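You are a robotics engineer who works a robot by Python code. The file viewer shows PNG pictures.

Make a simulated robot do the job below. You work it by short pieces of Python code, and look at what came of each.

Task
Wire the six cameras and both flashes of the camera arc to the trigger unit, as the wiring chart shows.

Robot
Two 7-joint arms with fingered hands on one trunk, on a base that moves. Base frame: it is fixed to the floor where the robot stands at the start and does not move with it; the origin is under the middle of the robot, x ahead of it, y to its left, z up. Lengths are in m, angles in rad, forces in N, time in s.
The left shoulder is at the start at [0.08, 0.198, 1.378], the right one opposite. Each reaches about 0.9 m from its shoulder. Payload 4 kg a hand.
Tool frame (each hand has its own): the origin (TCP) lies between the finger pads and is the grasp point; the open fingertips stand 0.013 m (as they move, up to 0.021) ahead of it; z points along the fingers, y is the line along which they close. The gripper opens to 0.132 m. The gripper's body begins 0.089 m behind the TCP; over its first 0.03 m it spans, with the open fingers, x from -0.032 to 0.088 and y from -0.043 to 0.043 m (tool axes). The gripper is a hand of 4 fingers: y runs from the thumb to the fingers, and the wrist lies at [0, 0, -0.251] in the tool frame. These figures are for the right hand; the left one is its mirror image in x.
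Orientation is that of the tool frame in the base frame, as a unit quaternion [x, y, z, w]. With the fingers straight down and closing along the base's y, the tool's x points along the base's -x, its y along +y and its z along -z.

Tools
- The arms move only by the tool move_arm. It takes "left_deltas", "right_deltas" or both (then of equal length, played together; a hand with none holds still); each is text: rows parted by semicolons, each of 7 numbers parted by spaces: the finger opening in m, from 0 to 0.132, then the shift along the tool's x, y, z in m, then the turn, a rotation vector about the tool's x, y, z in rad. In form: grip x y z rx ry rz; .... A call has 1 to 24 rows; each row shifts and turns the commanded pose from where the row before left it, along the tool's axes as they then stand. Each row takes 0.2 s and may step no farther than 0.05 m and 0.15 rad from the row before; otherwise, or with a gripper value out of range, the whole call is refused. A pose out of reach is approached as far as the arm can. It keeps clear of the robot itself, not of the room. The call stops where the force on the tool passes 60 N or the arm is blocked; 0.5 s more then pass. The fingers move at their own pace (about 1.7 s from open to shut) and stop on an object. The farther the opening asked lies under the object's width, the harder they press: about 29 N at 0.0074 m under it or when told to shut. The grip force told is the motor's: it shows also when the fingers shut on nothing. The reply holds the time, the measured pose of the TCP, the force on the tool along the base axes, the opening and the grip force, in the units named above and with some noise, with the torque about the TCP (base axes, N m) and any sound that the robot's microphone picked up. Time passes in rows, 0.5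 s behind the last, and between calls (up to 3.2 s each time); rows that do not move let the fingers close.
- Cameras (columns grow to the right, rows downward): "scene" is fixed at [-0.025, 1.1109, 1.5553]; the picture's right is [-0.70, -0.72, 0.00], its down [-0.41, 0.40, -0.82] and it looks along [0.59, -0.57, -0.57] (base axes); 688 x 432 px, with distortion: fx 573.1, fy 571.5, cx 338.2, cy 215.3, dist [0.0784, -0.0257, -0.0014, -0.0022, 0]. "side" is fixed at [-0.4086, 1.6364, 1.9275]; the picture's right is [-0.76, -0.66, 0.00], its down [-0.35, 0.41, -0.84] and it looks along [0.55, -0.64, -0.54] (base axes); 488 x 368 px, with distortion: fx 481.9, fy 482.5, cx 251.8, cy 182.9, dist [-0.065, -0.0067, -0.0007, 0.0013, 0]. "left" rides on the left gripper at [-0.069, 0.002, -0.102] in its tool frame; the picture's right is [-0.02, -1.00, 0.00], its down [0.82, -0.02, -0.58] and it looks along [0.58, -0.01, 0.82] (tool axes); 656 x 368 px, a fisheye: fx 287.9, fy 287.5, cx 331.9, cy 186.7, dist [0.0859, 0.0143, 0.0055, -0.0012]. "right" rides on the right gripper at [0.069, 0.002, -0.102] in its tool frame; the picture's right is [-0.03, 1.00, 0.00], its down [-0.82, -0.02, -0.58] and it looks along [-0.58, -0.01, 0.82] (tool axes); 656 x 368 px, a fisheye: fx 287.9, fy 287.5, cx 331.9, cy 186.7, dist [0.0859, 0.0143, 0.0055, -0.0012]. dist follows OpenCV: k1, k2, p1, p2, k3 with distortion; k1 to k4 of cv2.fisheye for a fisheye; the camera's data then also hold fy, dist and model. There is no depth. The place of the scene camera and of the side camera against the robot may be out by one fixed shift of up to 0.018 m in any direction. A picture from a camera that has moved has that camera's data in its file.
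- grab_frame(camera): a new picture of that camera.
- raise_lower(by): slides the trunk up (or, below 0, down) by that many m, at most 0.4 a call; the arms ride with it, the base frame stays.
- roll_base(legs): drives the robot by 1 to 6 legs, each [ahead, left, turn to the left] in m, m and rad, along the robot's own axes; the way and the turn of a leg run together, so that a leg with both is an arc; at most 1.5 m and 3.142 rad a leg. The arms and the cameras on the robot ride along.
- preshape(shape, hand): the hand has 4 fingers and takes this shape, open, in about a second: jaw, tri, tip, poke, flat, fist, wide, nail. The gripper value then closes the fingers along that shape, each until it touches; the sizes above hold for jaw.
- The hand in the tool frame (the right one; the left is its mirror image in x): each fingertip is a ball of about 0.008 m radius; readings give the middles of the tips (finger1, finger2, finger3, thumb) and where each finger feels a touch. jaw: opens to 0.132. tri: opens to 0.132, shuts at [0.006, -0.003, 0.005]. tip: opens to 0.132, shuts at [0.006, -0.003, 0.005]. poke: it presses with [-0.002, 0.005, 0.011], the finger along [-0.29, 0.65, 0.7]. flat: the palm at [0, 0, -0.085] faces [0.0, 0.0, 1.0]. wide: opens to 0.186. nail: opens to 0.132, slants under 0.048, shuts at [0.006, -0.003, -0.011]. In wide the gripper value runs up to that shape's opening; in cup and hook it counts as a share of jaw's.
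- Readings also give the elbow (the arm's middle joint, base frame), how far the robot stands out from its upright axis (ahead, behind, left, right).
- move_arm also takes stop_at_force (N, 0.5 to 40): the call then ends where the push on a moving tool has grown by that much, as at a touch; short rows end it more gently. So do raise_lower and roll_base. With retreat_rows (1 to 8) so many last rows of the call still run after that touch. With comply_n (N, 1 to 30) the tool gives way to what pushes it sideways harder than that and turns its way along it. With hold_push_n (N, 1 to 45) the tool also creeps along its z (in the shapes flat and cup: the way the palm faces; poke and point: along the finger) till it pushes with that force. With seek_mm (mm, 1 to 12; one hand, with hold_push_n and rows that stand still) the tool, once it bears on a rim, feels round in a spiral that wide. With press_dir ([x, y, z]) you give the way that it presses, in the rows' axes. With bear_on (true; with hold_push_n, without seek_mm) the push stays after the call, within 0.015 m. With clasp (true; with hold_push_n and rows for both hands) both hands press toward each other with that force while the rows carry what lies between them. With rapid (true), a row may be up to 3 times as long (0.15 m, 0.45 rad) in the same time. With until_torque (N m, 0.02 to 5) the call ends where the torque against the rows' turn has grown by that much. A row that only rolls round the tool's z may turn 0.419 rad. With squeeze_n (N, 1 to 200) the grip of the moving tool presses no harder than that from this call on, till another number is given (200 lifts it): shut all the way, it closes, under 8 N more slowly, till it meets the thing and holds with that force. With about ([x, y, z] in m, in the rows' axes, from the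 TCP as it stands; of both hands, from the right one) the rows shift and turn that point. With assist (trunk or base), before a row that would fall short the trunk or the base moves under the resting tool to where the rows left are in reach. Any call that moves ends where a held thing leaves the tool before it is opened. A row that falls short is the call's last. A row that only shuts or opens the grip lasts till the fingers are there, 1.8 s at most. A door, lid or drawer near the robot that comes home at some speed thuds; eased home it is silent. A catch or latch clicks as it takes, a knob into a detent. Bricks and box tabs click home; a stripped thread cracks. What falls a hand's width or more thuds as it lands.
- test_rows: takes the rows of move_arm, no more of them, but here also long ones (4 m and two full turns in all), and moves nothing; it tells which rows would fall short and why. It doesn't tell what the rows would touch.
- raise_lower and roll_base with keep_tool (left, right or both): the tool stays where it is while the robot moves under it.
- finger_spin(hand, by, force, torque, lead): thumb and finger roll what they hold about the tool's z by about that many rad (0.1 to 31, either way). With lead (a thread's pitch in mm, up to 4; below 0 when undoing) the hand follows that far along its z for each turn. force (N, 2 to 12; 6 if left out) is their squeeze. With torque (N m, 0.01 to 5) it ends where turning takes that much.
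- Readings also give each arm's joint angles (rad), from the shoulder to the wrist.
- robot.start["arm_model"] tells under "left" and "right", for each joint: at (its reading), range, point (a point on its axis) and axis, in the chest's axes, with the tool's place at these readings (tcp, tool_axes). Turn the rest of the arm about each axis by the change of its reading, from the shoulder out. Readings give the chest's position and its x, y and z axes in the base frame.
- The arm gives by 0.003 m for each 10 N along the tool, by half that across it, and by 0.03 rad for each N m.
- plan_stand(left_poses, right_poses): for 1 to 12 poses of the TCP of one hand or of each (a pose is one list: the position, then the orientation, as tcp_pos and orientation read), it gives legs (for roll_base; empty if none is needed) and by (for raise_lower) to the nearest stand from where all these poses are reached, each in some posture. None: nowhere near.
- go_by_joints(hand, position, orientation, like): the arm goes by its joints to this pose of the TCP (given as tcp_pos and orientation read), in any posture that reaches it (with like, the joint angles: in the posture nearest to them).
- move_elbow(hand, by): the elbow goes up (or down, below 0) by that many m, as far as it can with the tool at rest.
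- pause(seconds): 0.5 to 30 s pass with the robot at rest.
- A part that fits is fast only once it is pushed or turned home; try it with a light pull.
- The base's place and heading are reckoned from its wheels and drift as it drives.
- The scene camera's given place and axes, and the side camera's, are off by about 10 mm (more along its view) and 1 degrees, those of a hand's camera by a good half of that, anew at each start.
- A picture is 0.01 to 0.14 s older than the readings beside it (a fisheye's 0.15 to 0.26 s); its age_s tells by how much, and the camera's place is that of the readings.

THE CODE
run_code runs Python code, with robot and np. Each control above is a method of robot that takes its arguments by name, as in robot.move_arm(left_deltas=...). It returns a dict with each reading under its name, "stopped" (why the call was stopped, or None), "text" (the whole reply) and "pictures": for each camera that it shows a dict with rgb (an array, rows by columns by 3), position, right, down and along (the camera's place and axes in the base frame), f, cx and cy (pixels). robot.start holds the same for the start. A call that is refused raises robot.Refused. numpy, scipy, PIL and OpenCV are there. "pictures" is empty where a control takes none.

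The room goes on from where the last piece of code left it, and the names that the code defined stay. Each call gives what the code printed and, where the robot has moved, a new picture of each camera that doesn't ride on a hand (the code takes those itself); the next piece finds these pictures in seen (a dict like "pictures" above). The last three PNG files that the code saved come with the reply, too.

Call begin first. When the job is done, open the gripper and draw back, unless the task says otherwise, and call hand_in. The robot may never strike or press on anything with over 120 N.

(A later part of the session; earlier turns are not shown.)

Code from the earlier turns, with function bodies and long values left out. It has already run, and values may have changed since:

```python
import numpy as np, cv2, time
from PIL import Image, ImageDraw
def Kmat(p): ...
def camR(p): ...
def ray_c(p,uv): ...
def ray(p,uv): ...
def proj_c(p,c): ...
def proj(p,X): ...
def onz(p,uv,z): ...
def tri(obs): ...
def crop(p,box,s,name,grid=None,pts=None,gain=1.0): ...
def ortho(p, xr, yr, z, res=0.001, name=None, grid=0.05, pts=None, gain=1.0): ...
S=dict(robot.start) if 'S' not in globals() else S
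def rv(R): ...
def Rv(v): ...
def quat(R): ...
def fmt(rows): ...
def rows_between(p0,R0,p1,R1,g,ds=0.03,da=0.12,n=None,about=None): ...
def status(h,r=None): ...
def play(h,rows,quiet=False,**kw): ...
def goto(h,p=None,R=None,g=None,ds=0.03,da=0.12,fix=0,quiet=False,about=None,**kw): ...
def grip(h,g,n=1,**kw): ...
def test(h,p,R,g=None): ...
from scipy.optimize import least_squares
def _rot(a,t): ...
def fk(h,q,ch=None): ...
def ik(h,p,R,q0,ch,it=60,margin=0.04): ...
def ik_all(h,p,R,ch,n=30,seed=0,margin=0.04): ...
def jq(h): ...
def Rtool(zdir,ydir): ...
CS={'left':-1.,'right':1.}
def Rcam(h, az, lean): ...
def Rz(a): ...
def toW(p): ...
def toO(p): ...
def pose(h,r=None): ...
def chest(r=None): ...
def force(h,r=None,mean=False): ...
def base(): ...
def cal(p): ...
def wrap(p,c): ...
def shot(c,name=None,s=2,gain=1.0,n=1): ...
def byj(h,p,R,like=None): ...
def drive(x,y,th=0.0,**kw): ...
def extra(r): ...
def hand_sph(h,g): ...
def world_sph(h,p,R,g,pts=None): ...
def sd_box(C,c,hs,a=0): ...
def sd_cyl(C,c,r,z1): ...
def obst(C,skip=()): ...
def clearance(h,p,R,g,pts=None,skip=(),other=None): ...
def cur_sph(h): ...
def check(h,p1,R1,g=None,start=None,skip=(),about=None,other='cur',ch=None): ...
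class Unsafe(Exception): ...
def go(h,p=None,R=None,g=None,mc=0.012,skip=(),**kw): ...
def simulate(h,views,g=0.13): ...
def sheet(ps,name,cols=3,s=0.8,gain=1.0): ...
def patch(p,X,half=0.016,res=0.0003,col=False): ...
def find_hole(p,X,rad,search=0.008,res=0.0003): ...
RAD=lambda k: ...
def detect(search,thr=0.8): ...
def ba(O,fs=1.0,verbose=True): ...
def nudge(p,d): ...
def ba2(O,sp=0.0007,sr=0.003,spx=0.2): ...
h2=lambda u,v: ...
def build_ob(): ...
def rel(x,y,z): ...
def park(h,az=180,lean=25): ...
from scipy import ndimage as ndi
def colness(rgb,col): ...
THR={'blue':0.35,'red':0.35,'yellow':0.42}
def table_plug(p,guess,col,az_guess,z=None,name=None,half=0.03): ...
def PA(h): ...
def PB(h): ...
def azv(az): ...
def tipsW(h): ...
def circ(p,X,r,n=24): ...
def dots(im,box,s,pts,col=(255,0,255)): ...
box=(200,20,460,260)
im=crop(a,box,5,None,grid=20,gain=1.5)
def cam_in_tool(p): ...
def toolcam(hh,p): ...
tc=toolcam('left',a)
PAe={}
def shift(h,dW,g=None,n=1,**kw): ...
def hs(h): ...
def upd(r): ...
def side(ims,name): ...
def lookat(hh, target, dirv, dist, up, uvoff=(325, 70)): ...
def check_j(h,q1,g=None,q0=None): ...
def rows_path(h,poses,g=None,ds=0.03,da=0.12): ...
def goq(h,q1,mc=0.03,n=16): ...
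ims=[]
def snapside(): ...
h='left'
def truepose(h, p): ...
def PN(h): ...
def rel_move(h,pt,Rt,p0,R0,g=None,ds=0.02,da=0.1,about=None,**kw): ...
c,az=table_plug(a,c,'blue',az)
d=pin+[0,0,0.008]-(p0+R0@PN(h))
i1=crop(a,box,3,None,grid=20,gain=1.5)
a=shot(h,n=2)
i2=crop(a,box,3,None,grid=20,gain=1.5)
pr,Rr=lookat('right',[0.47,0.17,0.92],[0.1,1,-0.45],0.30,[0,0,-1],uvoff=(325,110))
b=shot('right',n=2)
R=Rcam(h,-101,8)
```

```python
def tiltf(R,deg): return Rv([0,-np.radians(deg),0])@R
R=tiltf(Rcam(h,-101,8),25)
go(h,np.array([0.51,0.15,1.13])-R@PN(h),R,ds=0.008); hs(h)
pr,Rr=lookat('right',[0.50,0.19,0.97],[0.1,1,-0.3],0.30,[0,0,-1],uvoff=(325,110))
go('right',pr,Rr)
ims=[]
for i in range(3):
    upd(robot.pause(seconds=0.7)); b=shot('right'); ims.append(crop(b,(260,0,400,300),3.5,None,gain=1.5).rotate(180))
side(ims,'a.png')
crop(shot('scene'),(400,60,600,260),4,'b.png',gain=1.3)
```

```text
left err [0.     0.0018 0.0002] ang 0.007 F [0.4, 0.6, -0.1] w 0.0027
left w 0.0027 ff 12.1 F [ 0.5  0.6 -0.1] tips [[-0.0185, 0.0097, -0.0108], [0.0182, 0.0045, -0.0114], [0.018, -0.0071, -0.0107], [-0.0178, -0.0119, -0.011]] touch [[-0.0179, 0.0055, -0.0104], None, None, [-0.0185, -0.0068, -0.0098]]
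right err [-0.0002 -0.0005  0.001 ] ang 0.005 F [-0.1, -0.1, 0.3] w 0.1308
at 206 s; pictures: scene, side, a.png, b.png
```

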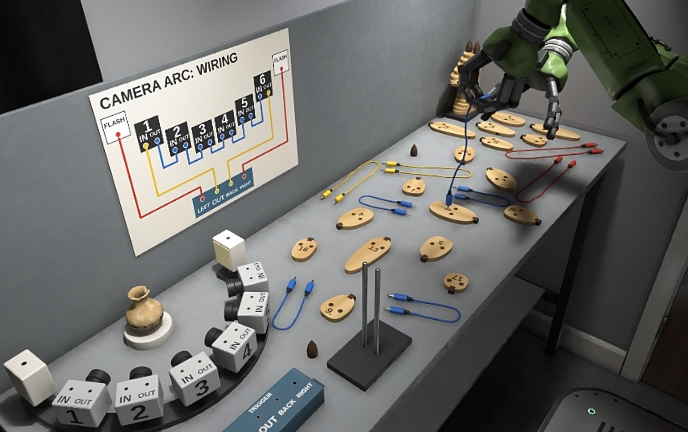

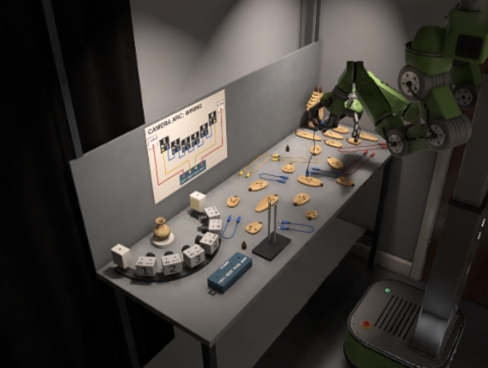

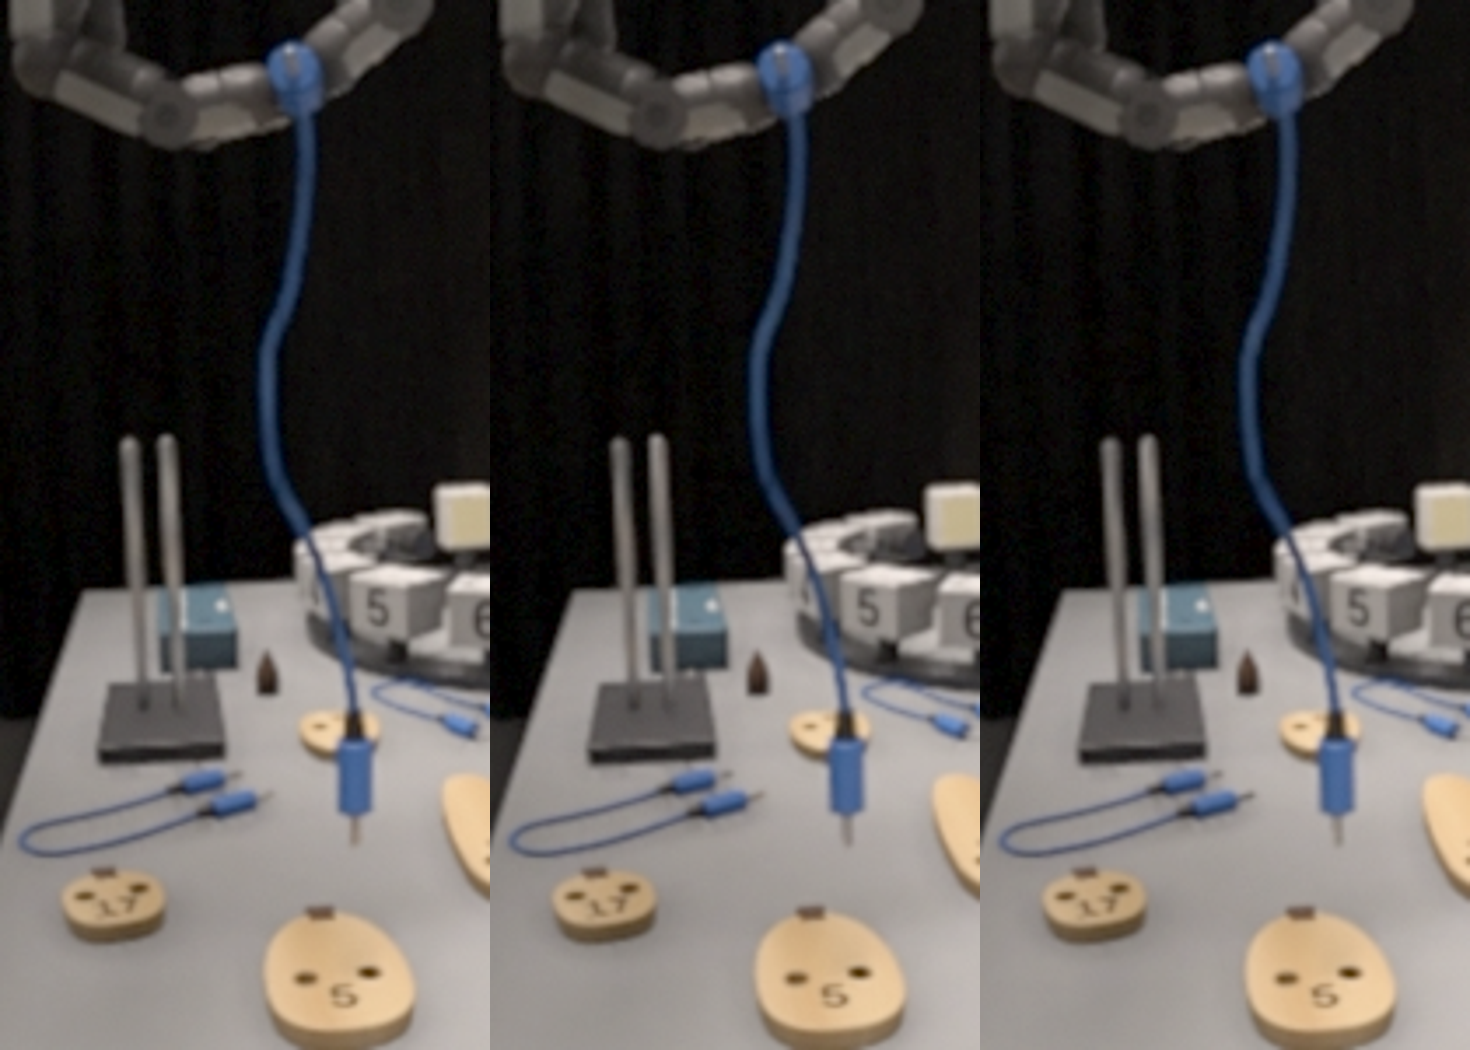

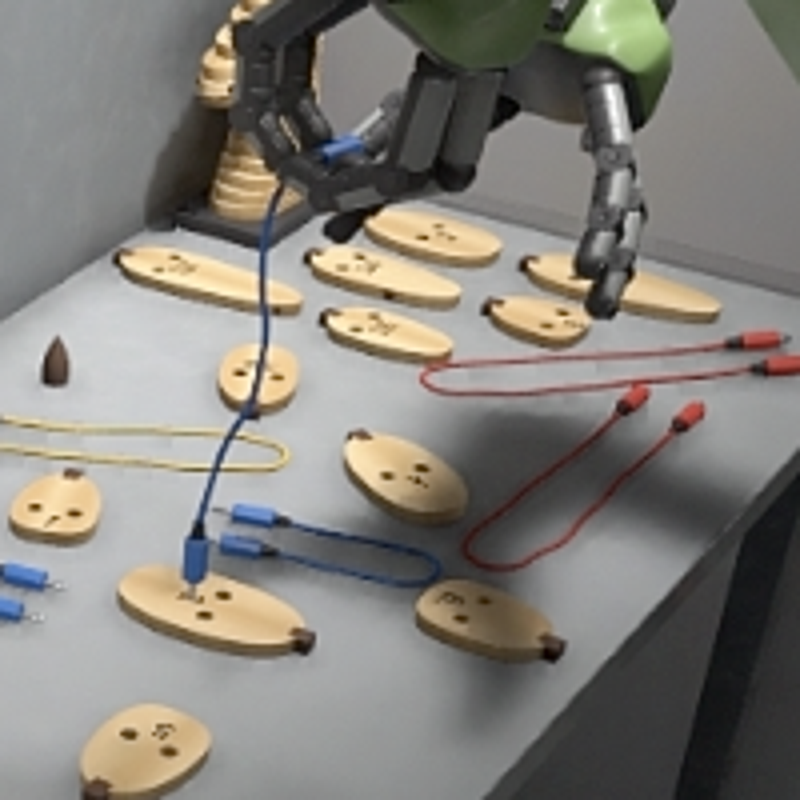

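```python
lib10 = r'''
DIM={'blue':[0.0057,0.024,0.014],'yellow':[0.0057,0.024,0.014],'red':[0.007,0.024,0.014]}
def chroma(rgb,col):
    f=rgb.astype(np.float32); R,G,B=f[...,0],f[...,1],f[...,2]
    if col=='blue': return B-R
    if col=='red': return R-(G+B)/2
    if col=='yellow': return (R+G)/2-B
def contour(p,X,col,rad=0.028,U=4,pick=None):
    uv=proj(p,X); dist=np.linalg.norm(X-p['position']); ppm=290/dist; k=int(rad*ppm)+6
    x0,y0=max(int(uv[0])-k,0),max(int(uv[1])-k,0); x1,y1=min(int(uv[0])+k,656),min(int(uv[1])+k,368)
    if x1-x0<8 or y1-y0<8: return None
    sub=cv2.resize(p['rgb'][y0:y1,x0:x1].astype(np.float32),None,fx=U,fy=U,interpolation=cv2.INTER_CUBIC)
    sub=np.clip(sub,0,255); c=colness(sub,col); m=(c>THR[col]).astype(np.uint8)
    ko=max(3,int(0.0055*ppm*U)|1); el=cv2.getStructuringElement(cv2.MORPH_ELLIPSE,(ko,ko))
    kc=max(3,int(0.002*ppm*U)|1); m=cv2.morphologyEx(m,cv2.MORPH_CLOSE,np.ones((kc,kc),np.uint8))
    core=cv2.morphologyEx(m,cv2.MORPH_OPEN,el); lab,nl=ndi.label(core)
    if nl==0: return None
    cs=np.array(ndi.center_of_mass(core,lab,range(1,nl+1))); l=1+np.argmin(np.linalg.norm(cs[:,::-1]/U+[x0,y0]-uv,axis=1)); core=(lab==l)
    # half-level of the chroma between inside and outside, taken locally
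    ch=chroma(sub,col); din=ndi.distance_transform_edt(core); dout=ndi.distance_transform_edt(~core)
    def loc(mask,s=1.5*U):
        w=ndi.gaussian_filter(mask.astype(np.float32),s); return ndi.gaussian_filter(ch*mask,s)/np.maximum(w,1e-6)
    hi=loc(din>1.5*U); lo=loc((dout>2.5*U)&(m==0))
    m2=(((ch>(hi+lo)/2)&(dout<2*U))|(din>1.5*U)).astype(np.uint8)
    m2=ndi.binary_fill_holes(m2).astype(np.uint8)
    cn=max(cv2.findContours(m2,cv2.RETR_EXTERNAL,cv2.CHAIN_APPROX_NONE)[0],key=len)[:,0,:].astype(float)
    cn=cn[::max(1,len(cn)//90)]
    pts=(cn+0.5)/U-0.5+[x0,y0]
    ok=(pts[:,0]>2)&(pts[:,0]<653)&(pts[:,1]>2)&(pts[:,1]<365)
    return pts[ok],(cs[l-1][::-1]+0.5)/U-0.5+[x0,y0]
def sil(o,D,c,d,r,L):
    t0=D@(c-o); ts=np.linspace(-L*0.7,L*0.7,57)
    P=o+D[:,None,:]*(t0[:,None]+ts[None])[...,None]-c
    a=P@d; rho=np.linalg.norm(P-a[...,None]*d,axis=2); q=np.stack([rho-r,np.abs(a)-L/2],-1)
    return (np.linalg.norm(np.maximum(q,0),axis=-1)+np.minimum(q.max(-1),0)).min(1)
def cyl_pts(c,d,col):
    r,L,Lp=DIM[col]; u=np.cross(d,[0.31,0.52,0.8]); u/=np.linalg.norm(u); v=np.cross(d,u); t=np.linspace(0,2*np.pi,16,endpoint=False)
    ring=r*(np.outer(np.cos(t),u)+np.outer(np.sin(t),v))
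    return np.r_[c+d*L/2+ring,c-d*L/2+ring,[c+d*(L/2+s) for s in np.linspace(0,Lp,3)]]
def fit_plug(views,c0,d0,col,free=False,tips=None,prior=None,show=None,sv=0.0006,rad=0.028,gain=1.5):
    c0=np.array(c0,float); d0=np.array(d0,float); d0/=np.linalg.norm(d0)
    cn=[contour(p,c0,col,rad) for p in views]; use=[i for i,x in enumerate(cn) if x is not None]
    if not use: raise Unsafe('plug not seen')
    Ds={i:ray(views[i],cn[i][0]) for i in use}
    if len(use)>1:
        X,e=tri([(views[i],cn[i][1]) for i in use])
        if np.linalg.norm(X-c0)<0.03: c0=X
    else:
        p=views[use[0]]; c0=p['position']+ray(p,cn[use[0]][1])*np.linalg.norm(c0-p['position'])
    u=np.cross(d0,[0.31,0.52,0.8]); u/=np.linalg.norm(u); v=np.cross(d0,u); nv=len(use)
    def unpack(x):
        d=d0+u*x[3]*0.05+v*x[4]*0.05; d/=np.linalg.norm(d); r,L,Lp=DIM[col]
        return c0+x[:3]*0.001,d,r+x[5]*0.001,L+x[6]*0.001,Lp,x[7:].reshape(-1,3)*0.001
    def res(x,raw=False):
        c,d,r,L,Lp,off=unpack(x); out=[]
        for j,i in enumerate(use):
            o=views[i]['position']+off[j]; px=np.linalg.norm(c-o)/290
            e=sil(o,Ds[i],c,d,r,L)/px
            if raw: out.append(e); continue
            s=SC[0]; out.append(np.sign(e)*np.sqrt(np.log1p((e/s)**2))*s/0.5*0.5)
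            if tips and tips[i] is not None:
                q=dict(views[i]); q['position']=o; out.append((proj(q,c+d*(L/2+Lp))-tips[i])/0.5)
        if raw: return out
        out.append(off.ravel()/sv); out.append(x[5:7]/(np.array([3,3]) if free else np.array([0.12,0.1])))
        out.append(x[3:5]*0.05/0.5)
        if prior is not None: out.append(prior(c,d))
        return np.concatenate(out)
    x=np.zeros(7+3*nv); SC=[3.0]
    for s in (3.0,0.6):
        SC[0]=s; x=least_squares(res,x,diff_step=None,x_scale=1.0,jac=lambda x:_jac(res,x),max_nfev=30).x
    c,d,r,L,Lp,off=unpack(x); es=res(x,True)
    info={'r':round(r,5),'L':round(L,5),'med':[round(float(np.median(np.abs(e))),2) for e in es],'off':(off*1000).round(1).tolist()}
    if show:
        ims=[]
        for j,i in enumerate(use):
            q=dict(views[i]); q['position']=q['position']+off[j]; uv=proj(q,c+d*0.004); k=int(0.033*290/np.linalg.norm(c-q['position']))
            bx=(int(uv[0])-k,int(uv[1])-k,int(uv[0])+k,int(uv[1])+k); s=min(500,1560//nv)/(2*k)
            im=crop(q,bx,s,None,gain=gain,grid=20); dots(im,bx,s,cn[i][0],(0,255,0)); dots(im,bx,s,proj(q,cyl_pts(c,d,col))); ims.append(im)
        side(ims,show)
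    return c,d,info
def _jac(f,x,h=0.03):
    f0=f(x); J=np.empty((len(f0),len(x)))
    for i in range(len(x)):
        y=x.copy(); y[i]+=h; J[:,i]=(f(y)-f0)/h
    return J
def side(ims,name):
    im=Image.new('RGB',(sum(i.width for i in ims),max(i.height for i in ims))); x=0
    for i in ims: im.paste(i,(x,0)); x+=i.width
    im.save(name)
'''
open('lib10.py','w').write(lib10); exec(lib10)
bL=shot('left','b.png',n=3,gain=1.4); b=shot('right',n=3)
pl,Rl=truepose('left',bL); Bw=pl+Rl@(PN('left')+[0.036,0,0]); print(Bw)
uv=(400-353/3.5,300-778/3.5)
dv=ray(b,uv); X=b['position']+dv*(Bw[1]+0.01-b['position'][1])/dv[1]; print(X,proj(bL,X))
```

```text
[0.5132 0.1866 1.1381]
[0.5261 0.1966 0.9291] [408.0258  68.1131]
at 206 s; pictures: b.png
```

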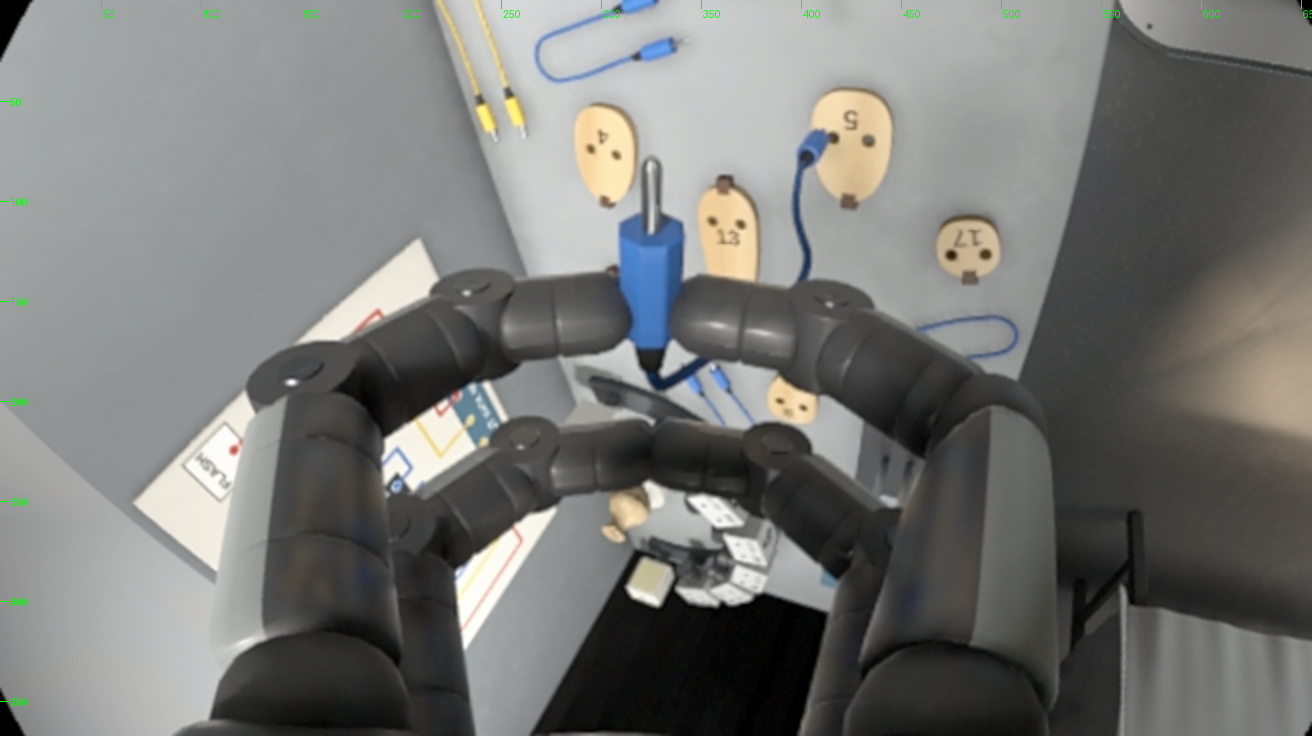

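```python
X,e=tri([(b,uv),(bL,(406,74))]); print(X,e)
PAe['right']=PA('right')
V=[bL,b]
for azc in (-75,-175,-125):
    R=Rcam('right',azc,35)
    go('right',X+azv(azc)*0.065+[0,0,0.01]-R@PAe['right'],R,g=0.03,quiet=True)
    upd(robot.pause(seconds=0.6)); V.append(shot('right',n=3))
c,d,info=fit_plug(V,X,[0,0,-1],'blue',free=True,show='a.png'); print(c,d,info)
b=V[-1]; im=crop(b,box,4,None,grid=20,gain=1.7)
tc=toolcam('right',b)
for t in S['right_fingertips']: dots(im,box,4,circ(tc,np.array(t),0.008))
im.save('b.png'); print(S['right_fingertips'])
```

```text
[0.5283 0.2044 0.9259] [0.74, 0.81]
Traceback (most recent call last):
  File "code34", line 6, in <module>
    go('right',X+azv(azc)*0.065+[0,0,0.01]-R@PAe['right'],R,g=0.03,quiet=True)
    ~~^^^^^^^^^^^^^^^^^^^^^^^^^^^^^^^^^^^^^^^^^^^^^^^^^^^^^^^^^^^^^^^^^^^^^^^^
Unsafe: right clearance -0.0084 to other, ik err 0.0000 q [-1.0187 -0.2381  0.7533  1.2785  0.0317 -1.7058 -0.1288]
at 209 s; pictures: scene, side
```

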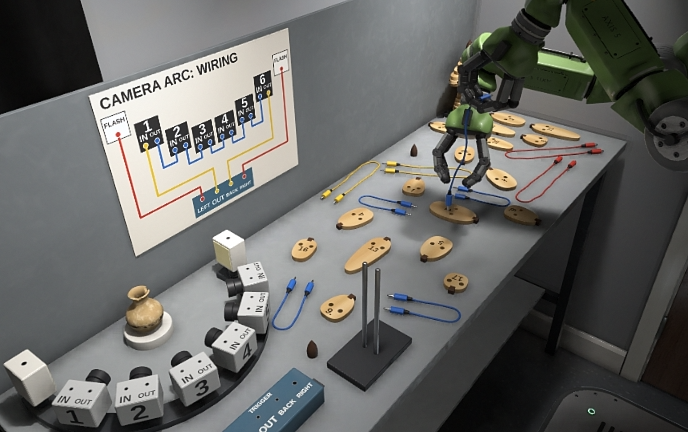

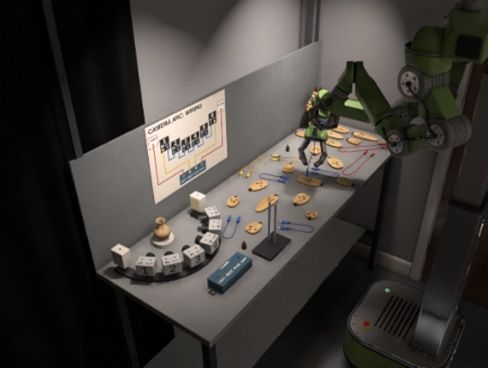

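```python
c,d,info=fit_plug(V,X,[0,0,-1],'blue',free=True,show='a.png'); print(c,d,info)
b=V[-1]; im=crop(b,box,4,None,grid=20,gain=1.7)
tc=toolcam('right',b)
for t in S['right_fingertips']: dots(im,box,4,circ(tc,np.array(t),0.008))
im.save('b.png'); print(S['right_fingertips'])
for azc in (-60,-75,-90,-105,-120):
    for l in (30,35,40):
        R=Rcam('right',azc,l); print(azc,l,check('right',c-d*0.005-R@PAe['right'],R)[:3])
```

```text
[0.5294 0.203  0.9258] [ 0.0297  0.0873 -0.9957] {'r': np.float64(0.00538), 'L': np.float64(0.02238), 'med': [0.18, 0.19, 1.06], 'off': [[0.6, 0.2, 0.3], [0.3, -0.4, -0.5], [-0.6, 0.2, 0.3]]}
[[0.0177, 0.023, 0.0055], [-0.018, 0.0227, 0.0052], [-0.0182, -0.0213, 0.005], [0.0174, -0.0233, 0.0055]]
-60 30 (np.float64(-0.017220044715695066), 'other', np.float64(1.4183288937751163e-05))
-60 35 (np.float64(-0.0025888430849666834), 'other', np.float64(1.6500684570821767e-05))
-60 40 (np.float64(0.012291263911227698), 'other', np.float64(3.9451630034323844e-05))
-75 30 (np.float64(-0.01586094641977367), 'other', np.float64(5.813221934672583e-06))
-75 35 (np.float64(0.0011586056397829107), 'other', np.float64(3.5124085402891306e-06))
-75 40 (np.float64(0.01875280188048668), 'other', np.float64(5.562251968072131e-06))
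-90 30 (np.float64(-0.01827189968158503), 'other', np.float64(9.375937320219593e-06))
-90 35 (np.float64(-0.0033790877278721022), 'other', np.float64(5.7896862743645196e-06))
-90 40 (np.float64(0.014281365991045122), 'other', np.float64(9.248942644435479e-06))
-105 30 (np.float64(-0.02577891723600267), 'other', np.float64(1.1123533765208666e-05))
-105 35 (np.float64(-0.009134139909693351), 'other', np.float64(1.0636128203231506e-05))
-105 40 (np.float64(0.007348163188187751), 'other', np.float64(1.1630963076025308e-05))
-120 30 (np.float64(-0.025342073668640535), 'other', np.float64(1.085320327705132e-05))
-120 35 (np.float64(-0.016207259379540397), 'other', np.float64(1.250625147569258e-05))
-120 40 (np.float64(-0.0036501908391262765), 'other', np.float64(1.6261113133233476e-05))
at 209 s; pictures: a.png, b.png
```

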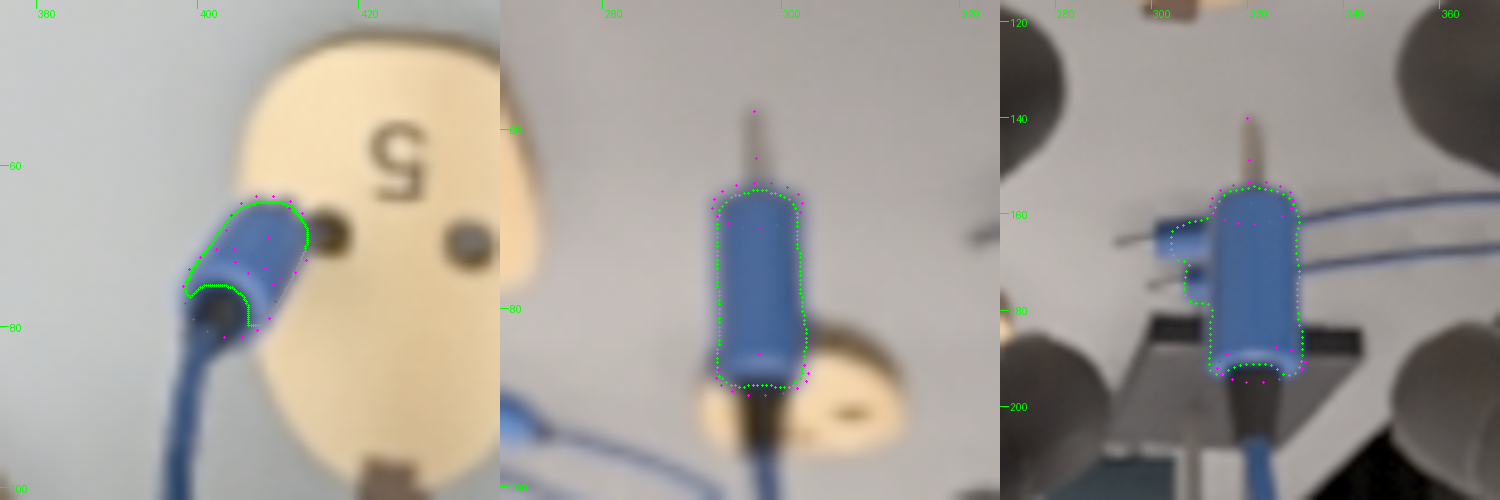

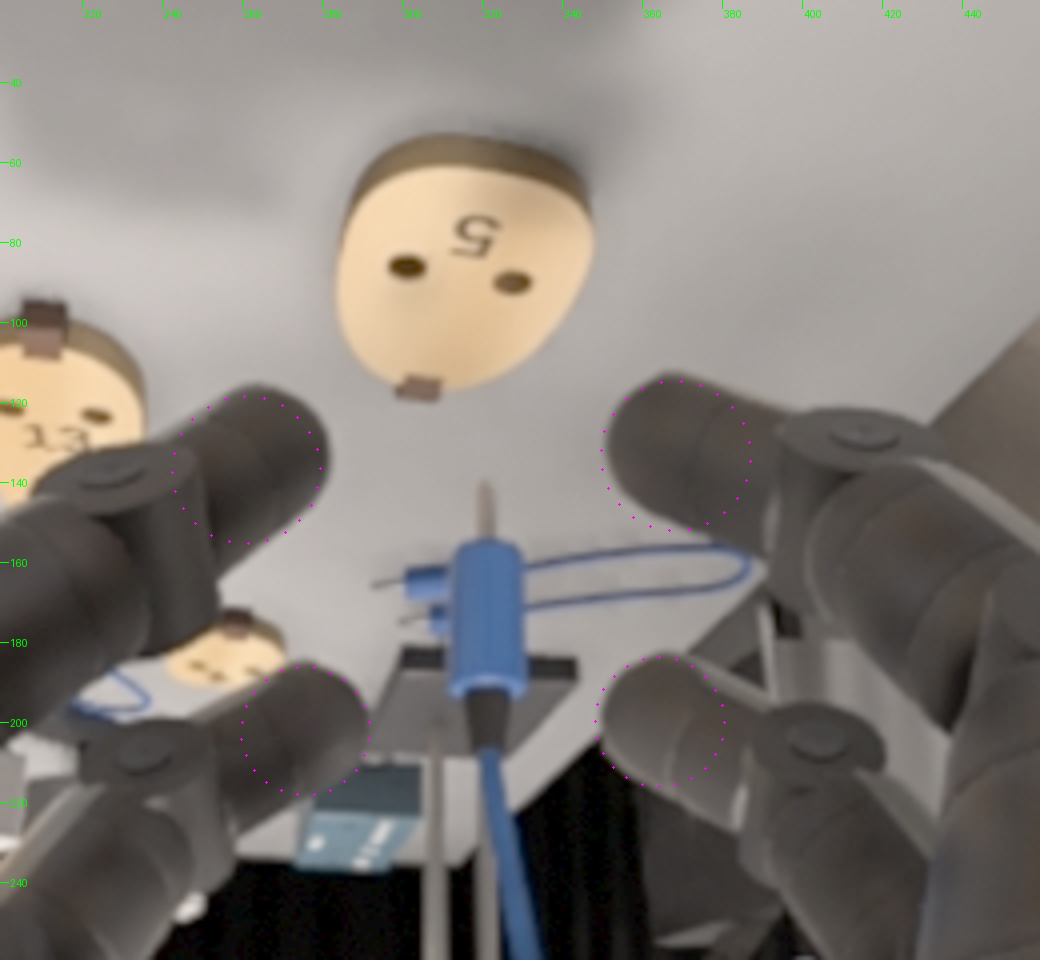

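```python
lib10=lib10.replace("""            if raw: out.append(e); continue
""","""            e=e*WM[i]
            if raw: out.append(e); continue
""").replace("""    for s in (3.0,0.6):
""","""    WM={i:np.ones(len(Ds[i])) for i in use}
    for s in (3.0,1.0,0.5):
        if s<3:
            c,d,r,L,Lp,off=unpack(x)
            for j,i in enumerate(use):
                o=views[i]['position']+off[j]
                if (o-c)@d<0: WM[i]=(sil(o,Ds[i],c-d*(L/2+0.005),d,0.0036,0.010)>0.0006)*1.0
                if occ is not None and occ[i] is not None:
                    for X,rr in occ[i]:
                        v_=X-o; t_=Ds[i]@v_; WM[i]=WM[i]*(np.sqrt(np.maximum(v_@v_-t_**2,0))>rr)
""").replace("rad=0.028,gain=1.5):","rad=0.028,gain=1.5,occ=None):").replace("np.median(np.abs(e))","np.median(np.abs(e[e!=0]))").replace("dots(im,bx,s,cn[i][0],(0,255,0))","dots(im,bx,s,cn[i][0][WM[i]>0],(0,255,0))")
open('lib10.py','w').write(lib10); exec(lib10)
c,d,info=fit_plug(V,X,[0,0,-1],'blue',free=True); print(c,d,info)
dd=ray(tc,(316.5,134)); PAe['right']=tc['position']+dd*np.linalg.norm(PA('right')-tc['position']); print(PAe)
R=Rcam('right',-90,35); go('right',X+azv(-90)*0.11+[0,0,0.03]-R@PAe['right'],R)
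R=tiltf(Rcam('left',-90,-35),18)
go('left',np.array([0.52,0.13,1.15])-R@PN('left'),R,about=PN('left'),ds=0.008,da=0.06); hs('left'); print(jq('left'))
upd(robot.pause(seconds=2))
bL=shot('left',n=3); b=shot('right',n=3)
side([crop(bL,(200,0,560,300),2,None,grid=20,gain=1.4),crop(b,(140,0,500,368),2,None,grid=20,gain=1.4)],'a.png')
```

```text
[0.5295 0.2037 0.9259] [ 0.0114  0.0404 -0.9991] {'r': np.float64(0.00545), 'L': np.float64(0.02318), 'med': [0.13, 0.24, 0.57], 'off': [[0.3, 0.2, 0.2], [0.3, -0.3, -0.4], [-0.3, 0.2, 0.2]]}
{'left': array([-0.0185, -0.0006,  0.0052]), 'right': array([0.0181, 0.0009, 0.0051])}
right err [ 0.0012 -0.0011 -0.0003] ang 0.004 F [-0.3, 0.1, -0.9] w 0.0289
left err [-0.0002  0.0003  0.0003] ang 0.006 F [-0.7, 0.6, -0.4] w 0.0023
left w 0.0023 ff 12.4 F [-0.6  0.7 -0.4] tips [[-0.0185, 0.0097, -0.0108], [0.0182, 0.0045, -0.0114], [0.018, -0.0071, -0.0107], [-0.0178, -0.0119, -0.011]] touch [[-0.0178, 0.0055, -0.0109], None, None, [-0.019, -0.0075, -0.0097]]
[ 0.07  -0.632  1.529  1.241  1.492 -2.29   0.929]
at 217 s; pictures: scene, side, a.png
```

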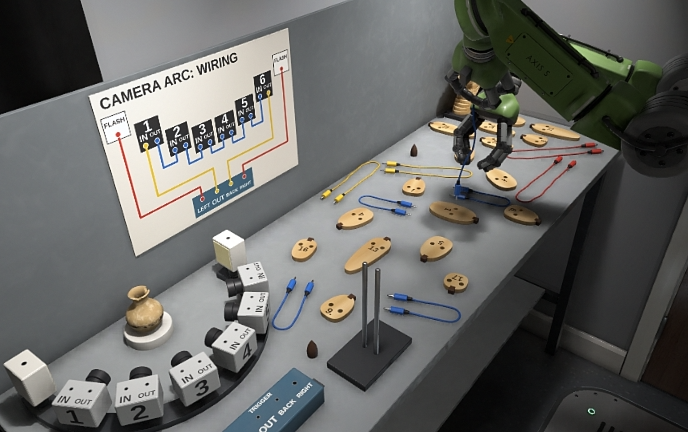

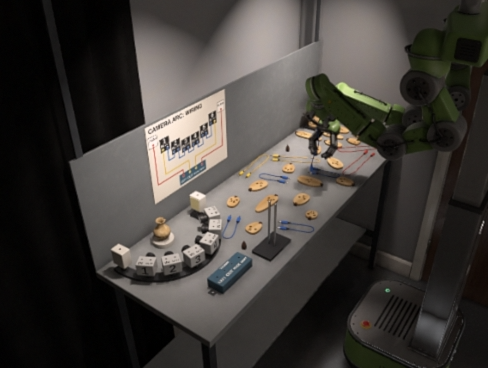

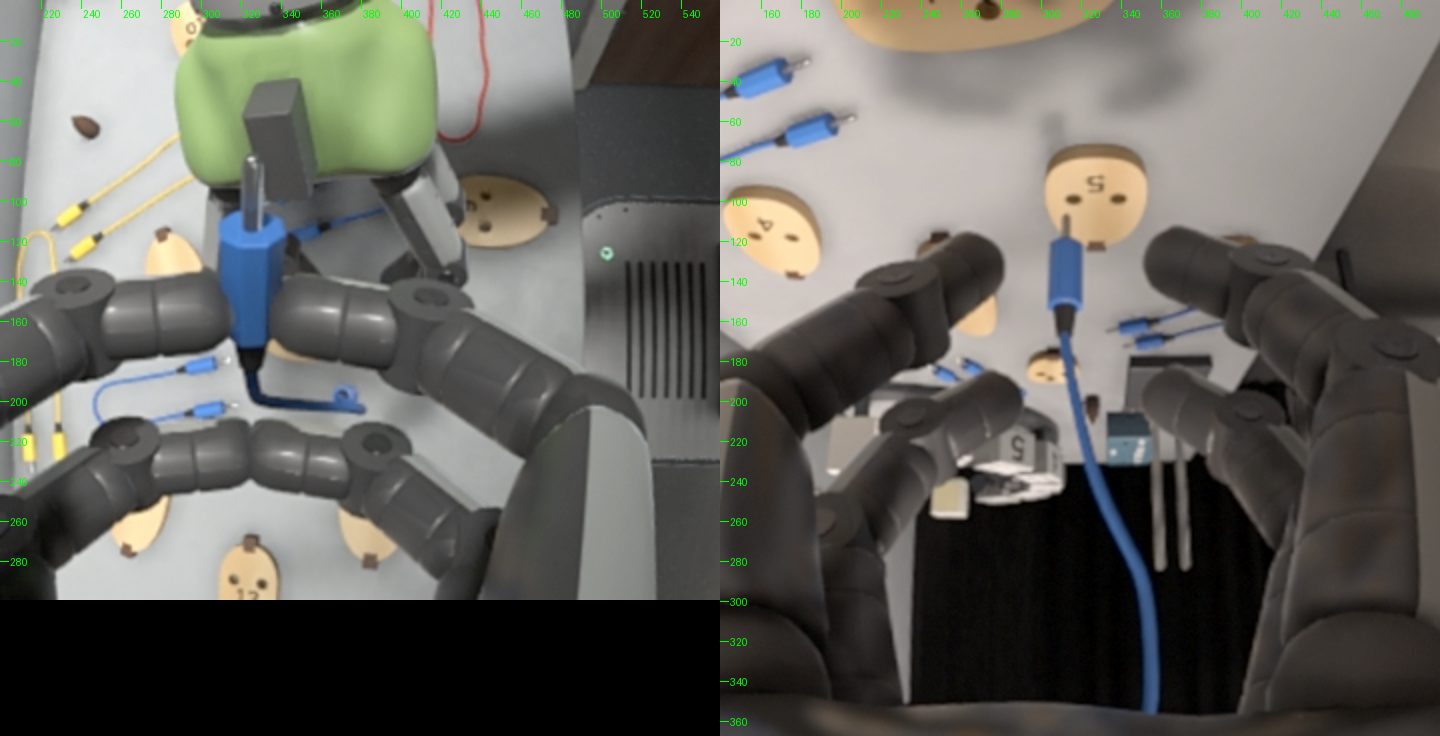

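```python
DIM['blue']=[0.0055,0.0235,0.014]; DIM['yellow']=[0.0055,0.0235,0.014]
X,e=tri([(b,(312,134)),(bL,(372,196))]); print(X,e)
c,d,info=fit_plug([b,bL],X,[0,0,-1],'blue',show='a.png'); print(c,d,info)
h='right'; R=Rcam(h,-90,33); tgt=c-d*0.005
print(check(h,tgt-R@PAe[h],R)[:3])
rel_move(h,tgt+azv(-90)*0.055-R@PAe[h],R,*truepose(h,b),ds=0.015)
upd(robot.pause(seconds=0.5)); b2=shot(h,n=2); bL2=shot('left',n=2)
c,d,info=fit_plug([b,b2,bL2],c,d,'blue'); print(c,d,info); tgt=c-d*0.005
rel_move(h,tgt-R@PAe[h],R,*truepose(h,b2),ds=0.006)
upd(robot.pause(seconds=1.5)); b3=shot(h,n=3); bL3=shot('left',n=2)
c3,d3,info=fit_plug([b3],c,d,'blue'); print(c3,d3,info)
p0,R0=truepose(h,b3); print('A',p0+R0@PAe[h],'tgt',c3-d3*0.005)
side([crop(b3,box,3,None,grid=20,gain=1.5),crop(bL3,(280,100,480,300),3.5,None,grid=20,gain=1.5)],'b.png')
```

```text
[0.5388 0.1547 0.9216] [0.67, 0.38]
[0.5389 0.1601 0.921 ] [-0.015   0.0714 -0.9973] {'r': np.float64(0.00558), 'L': np.float64(0.02351), 'med': [0.12, 2.28], 'off': [[0.3, 0.0, 0.1], [-0.2, 0.0, -0.1]]}
(np.float64(0.020552847107357393), 'other', np.float64(5.333006097290064e-06))
[0.5388 0.1585 0.9211] [ 0.0024  0.1648 -0.9863] {'r': np.float64(0.0056), 'L': np.float64(0.02354), 'med': [0.17, 0.12, 2.41], 'off': [[0.4, -0.2, -0.3], [0.3, 0.4, 0.5], [-0.2, -0.1, -0.1]]}
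[0.537  0.1565 0.9202] [ 0.0115  0.1918 -0.9814] {'r': np.float64(0.00556), 'L': np.float64(0.02349), 'med': [0.15], 'off': [[0.2, 0.0, -0.0]]}
A [0.5378 0.1578 0.9264] tgt [0.5369 0.1556 0.9251]
at 222 s; pictures: scene, side, a.png, b.png
```

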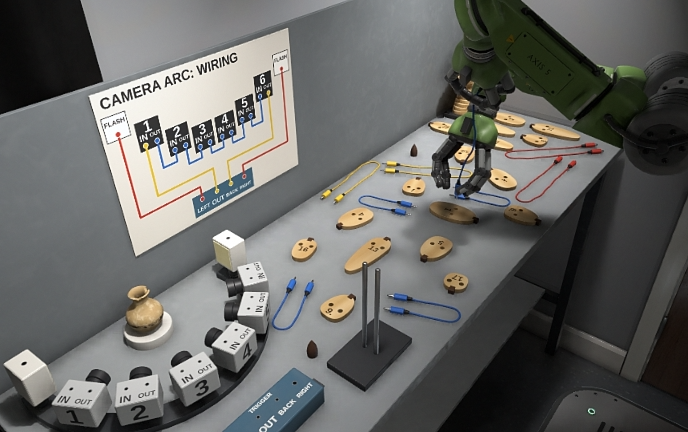

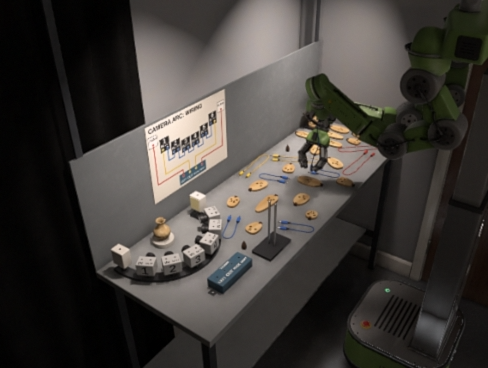

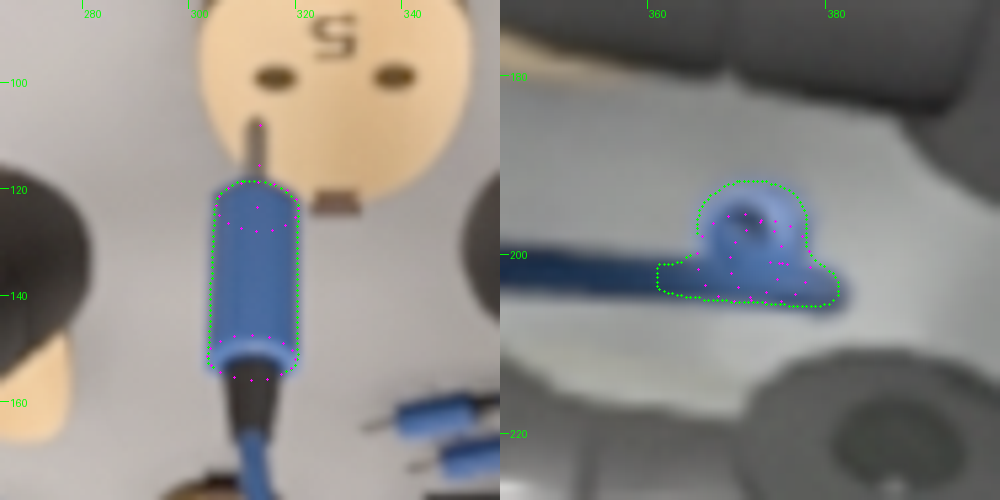

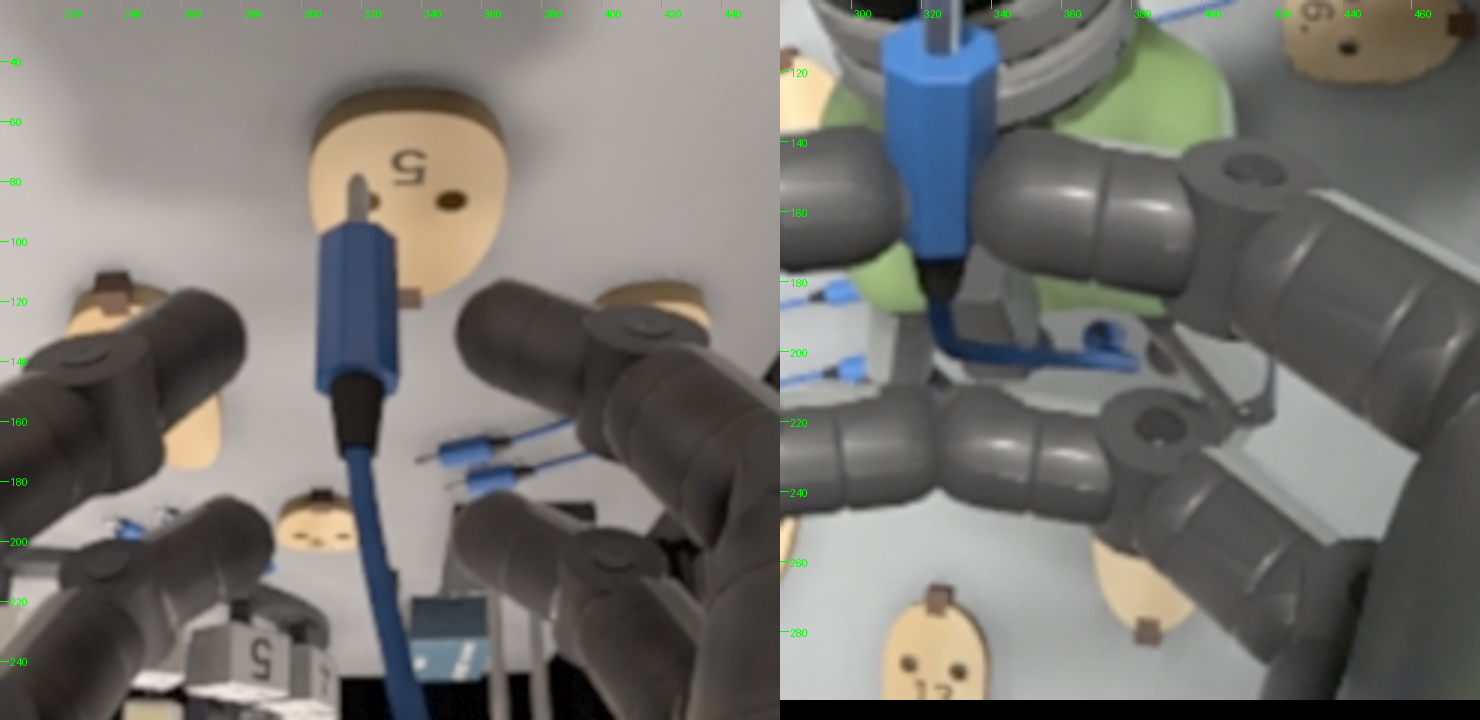

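```python
print(onz(bL3,(371,195),0.935))
shift(h,[-0.0008,-0.002,-0.0008]); 
r=grip(h,0.0,n=1,squeeze_n=5); r=grip(h,0.0,n=3); hs(h); b4=shot(h,n=2)
r=grip(h,0.0,n=4,squeeze_n=12); hs(h); b5=shot(h,n=2)
r=grip(h,0.0,n=4,squeeze_n=22); hs(h); b6=shot(h,n=2)
side([crop(q,(250,50,390,240),3.7,None,grid=20,gain=1.6) for q in (b4,b5,b6)],'a.png')
```

```text
[0.5383 0.1532 0.935 ]
right w 0.0032 ff 5.2 F [-0.1 -0.1  0.5] tips [[0.0184, 0.013, 0.0067], [-0.0187, 0.006, 0.005], [-0.018, -0.0062, 0.0052], [0.0177, -0.0109, 0.006]] touch [[0.0191, 0.0068, 0.0056], None, None, [0.0192, -0.0047, 0.0057]]
right w 0.0031 ff 5.5 F [0.1 0.4 0.4] tips [[0.0191, 0.0116, 0.0047], [-0.0187, 0.006, 0.005], [-0.0181, -0.006, 0.0041], [0.0177, -0.0109, 0.006]] touch [[0.0187, 0.006, 0.0049], None, None, [0.0195, -0.0049, 0.0053]]
right w 0.0028 ff 9.5 F [-0.6 -0.2  0.2] tips [[0.0191, 0.0116, 0.0047], [-0.0179, 0.0044, 0.0036], [-0.0181, -0.006, 0.0041], [0.0181, -0.0094, 0.0046]] touch [[0.02, 0.0074, 0.0051], None, None, [0.0196, -0.0045, 0.0056]]
at 227 s; pictures: scene, side, a.png
```

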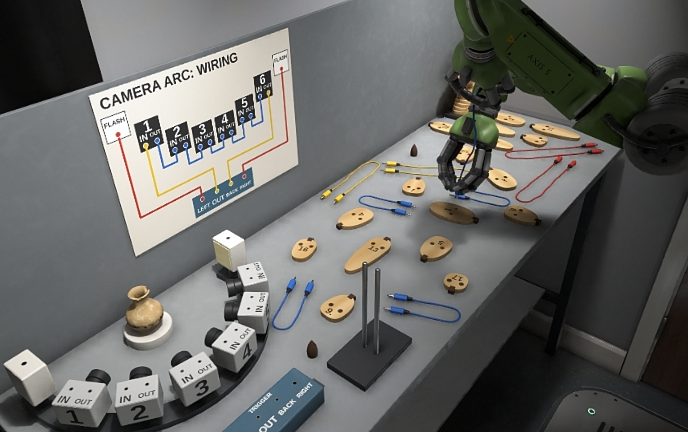

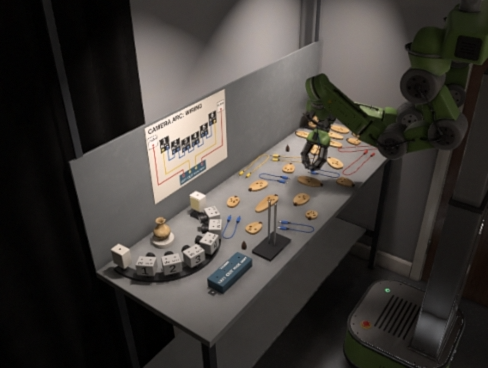

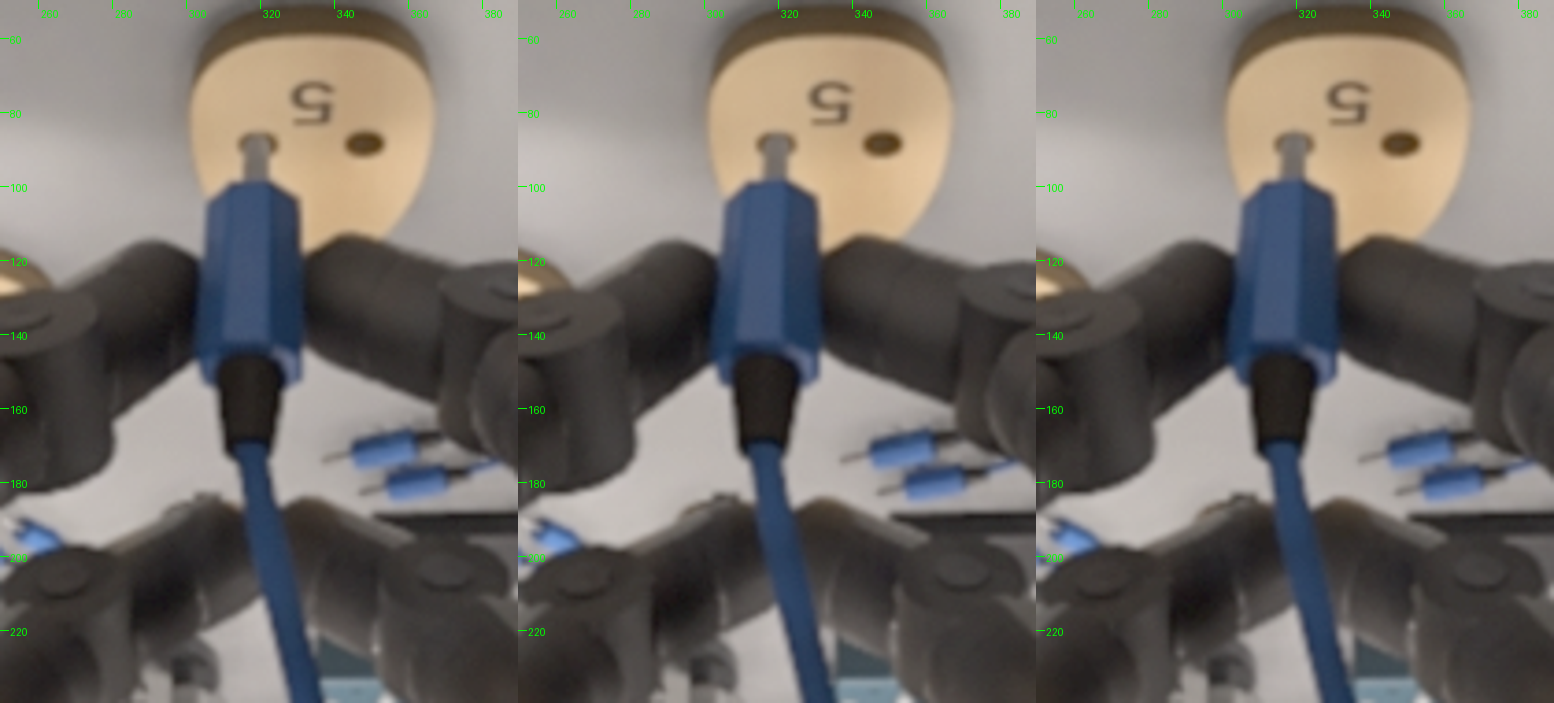

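```python
for i in range(3):
    r=grip(h,0.0,n=5,squeeze_n=22); hs(h)
def inhand(h,p,col,psi0=30,show=None,tip=None):
    q=toolcam(h,p); s=np.radians(psi0); d0=np.array([CS[h]*np.sin(s),0,np.cos(s)])
    occ=[[(np.array(t)+PAe[h]-PA(h),0.0075) for t in np.array(S[h+'_fingertips'])[[0,3]]]]
    c,d,info=fit_plug([q],PAe[h]+d0*0.005,d0,col,show=show,sv=1e-5,tips=[tip],occ=occ)
    v=PAe[h]-c; s_=v@d; off=v-s_*d; n=np.cross([0,1,0],d)*CS[h]
    print(h,'in hand: psi %.1f side %.1f pinch from centre %.4f, axis off toward camera %.4f, y %.4f'%(np.degrees(np.arctan2(CS[h]*d[0],d[2])),np.degrees(np.arcsin(d[1])),s_,-off@n,-off[1]),info)
    return c,d
b7=shot(h,n=3)
inhand(h,b3,'blue'); inhand(h,b4,'blue'); ci,di=inhand(h,b7,'blue',show='a.png')
```

```text
right w 0.0028 ff 9.8 F [ 0.9 -0.7 -0.4] tips [[0.0191, 0.0116, 0.0047], [-0.0179, 0.0044, 0.0036], [-0.0181, -0.006, 0.0041], [0.0181, -0.0094, 0.0046]] touch [[0.0202, 0.0067, 0.0059], None, None, [0.0187, -0.0044, 0.0053]]
right w 0.0028 ff 10.4 F [-0.   0.9 -0.4] tips [[0.0191, 0.0116, 0.0047], [-0.0179, 0.0044, 0.0036], [-0.0181, -0.006, 0.0041], [0.0181, -0.0094, 0.0046]] touch [[0.0205, 0.0074, 0.0046], None, None, [0.0185, -0.0049, 0.0052]]
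right w 0.0028 ff 9.5 F [-0.5 -0.6  0.1] tips [[0.0191, 0.0116, 0.0047], [-0.0179, 0.0044, 0.0036], [-0.0181, -0.006, 0.0041], [0.0181, -0.0094, 0.0046]] touch [[0.0201, 0.0068, 0.0054], None, None, [0.0189, -0.0046, 0.0041]]
right in hand: psi 24.6 side -1.8 pinch from centre -0.0026, axis off toward camera 0.0047, y 0.0014 {'r': np.float64(0.00549), 'L': np.float64(0.0235), 'med': [0.08], 'off': [[0.0, 0.0, 0.0]]}
right in hand: psi 13.3 side -0.1 pinch from centre -0.0015, axis off toward camera 0.0042, y 0.0006 {'r': np.float64(0.00552), 'L': np.float64(0.0235), 'med': [0.14], 'off': [[0.0, 0.0, 0.0]]}
right in hand: psi 20.5 side 0.9 pinch from centre -0.0007, axis off toward camera 0.0041, y 0.0005 {'r': np.float64(0.00551), 'L': np.float64(0.0235), 'med': [0.11], 'off': [[0.0, 0.0, 0.0]]}
at 230 s; pictures: scene, side, a.png
```

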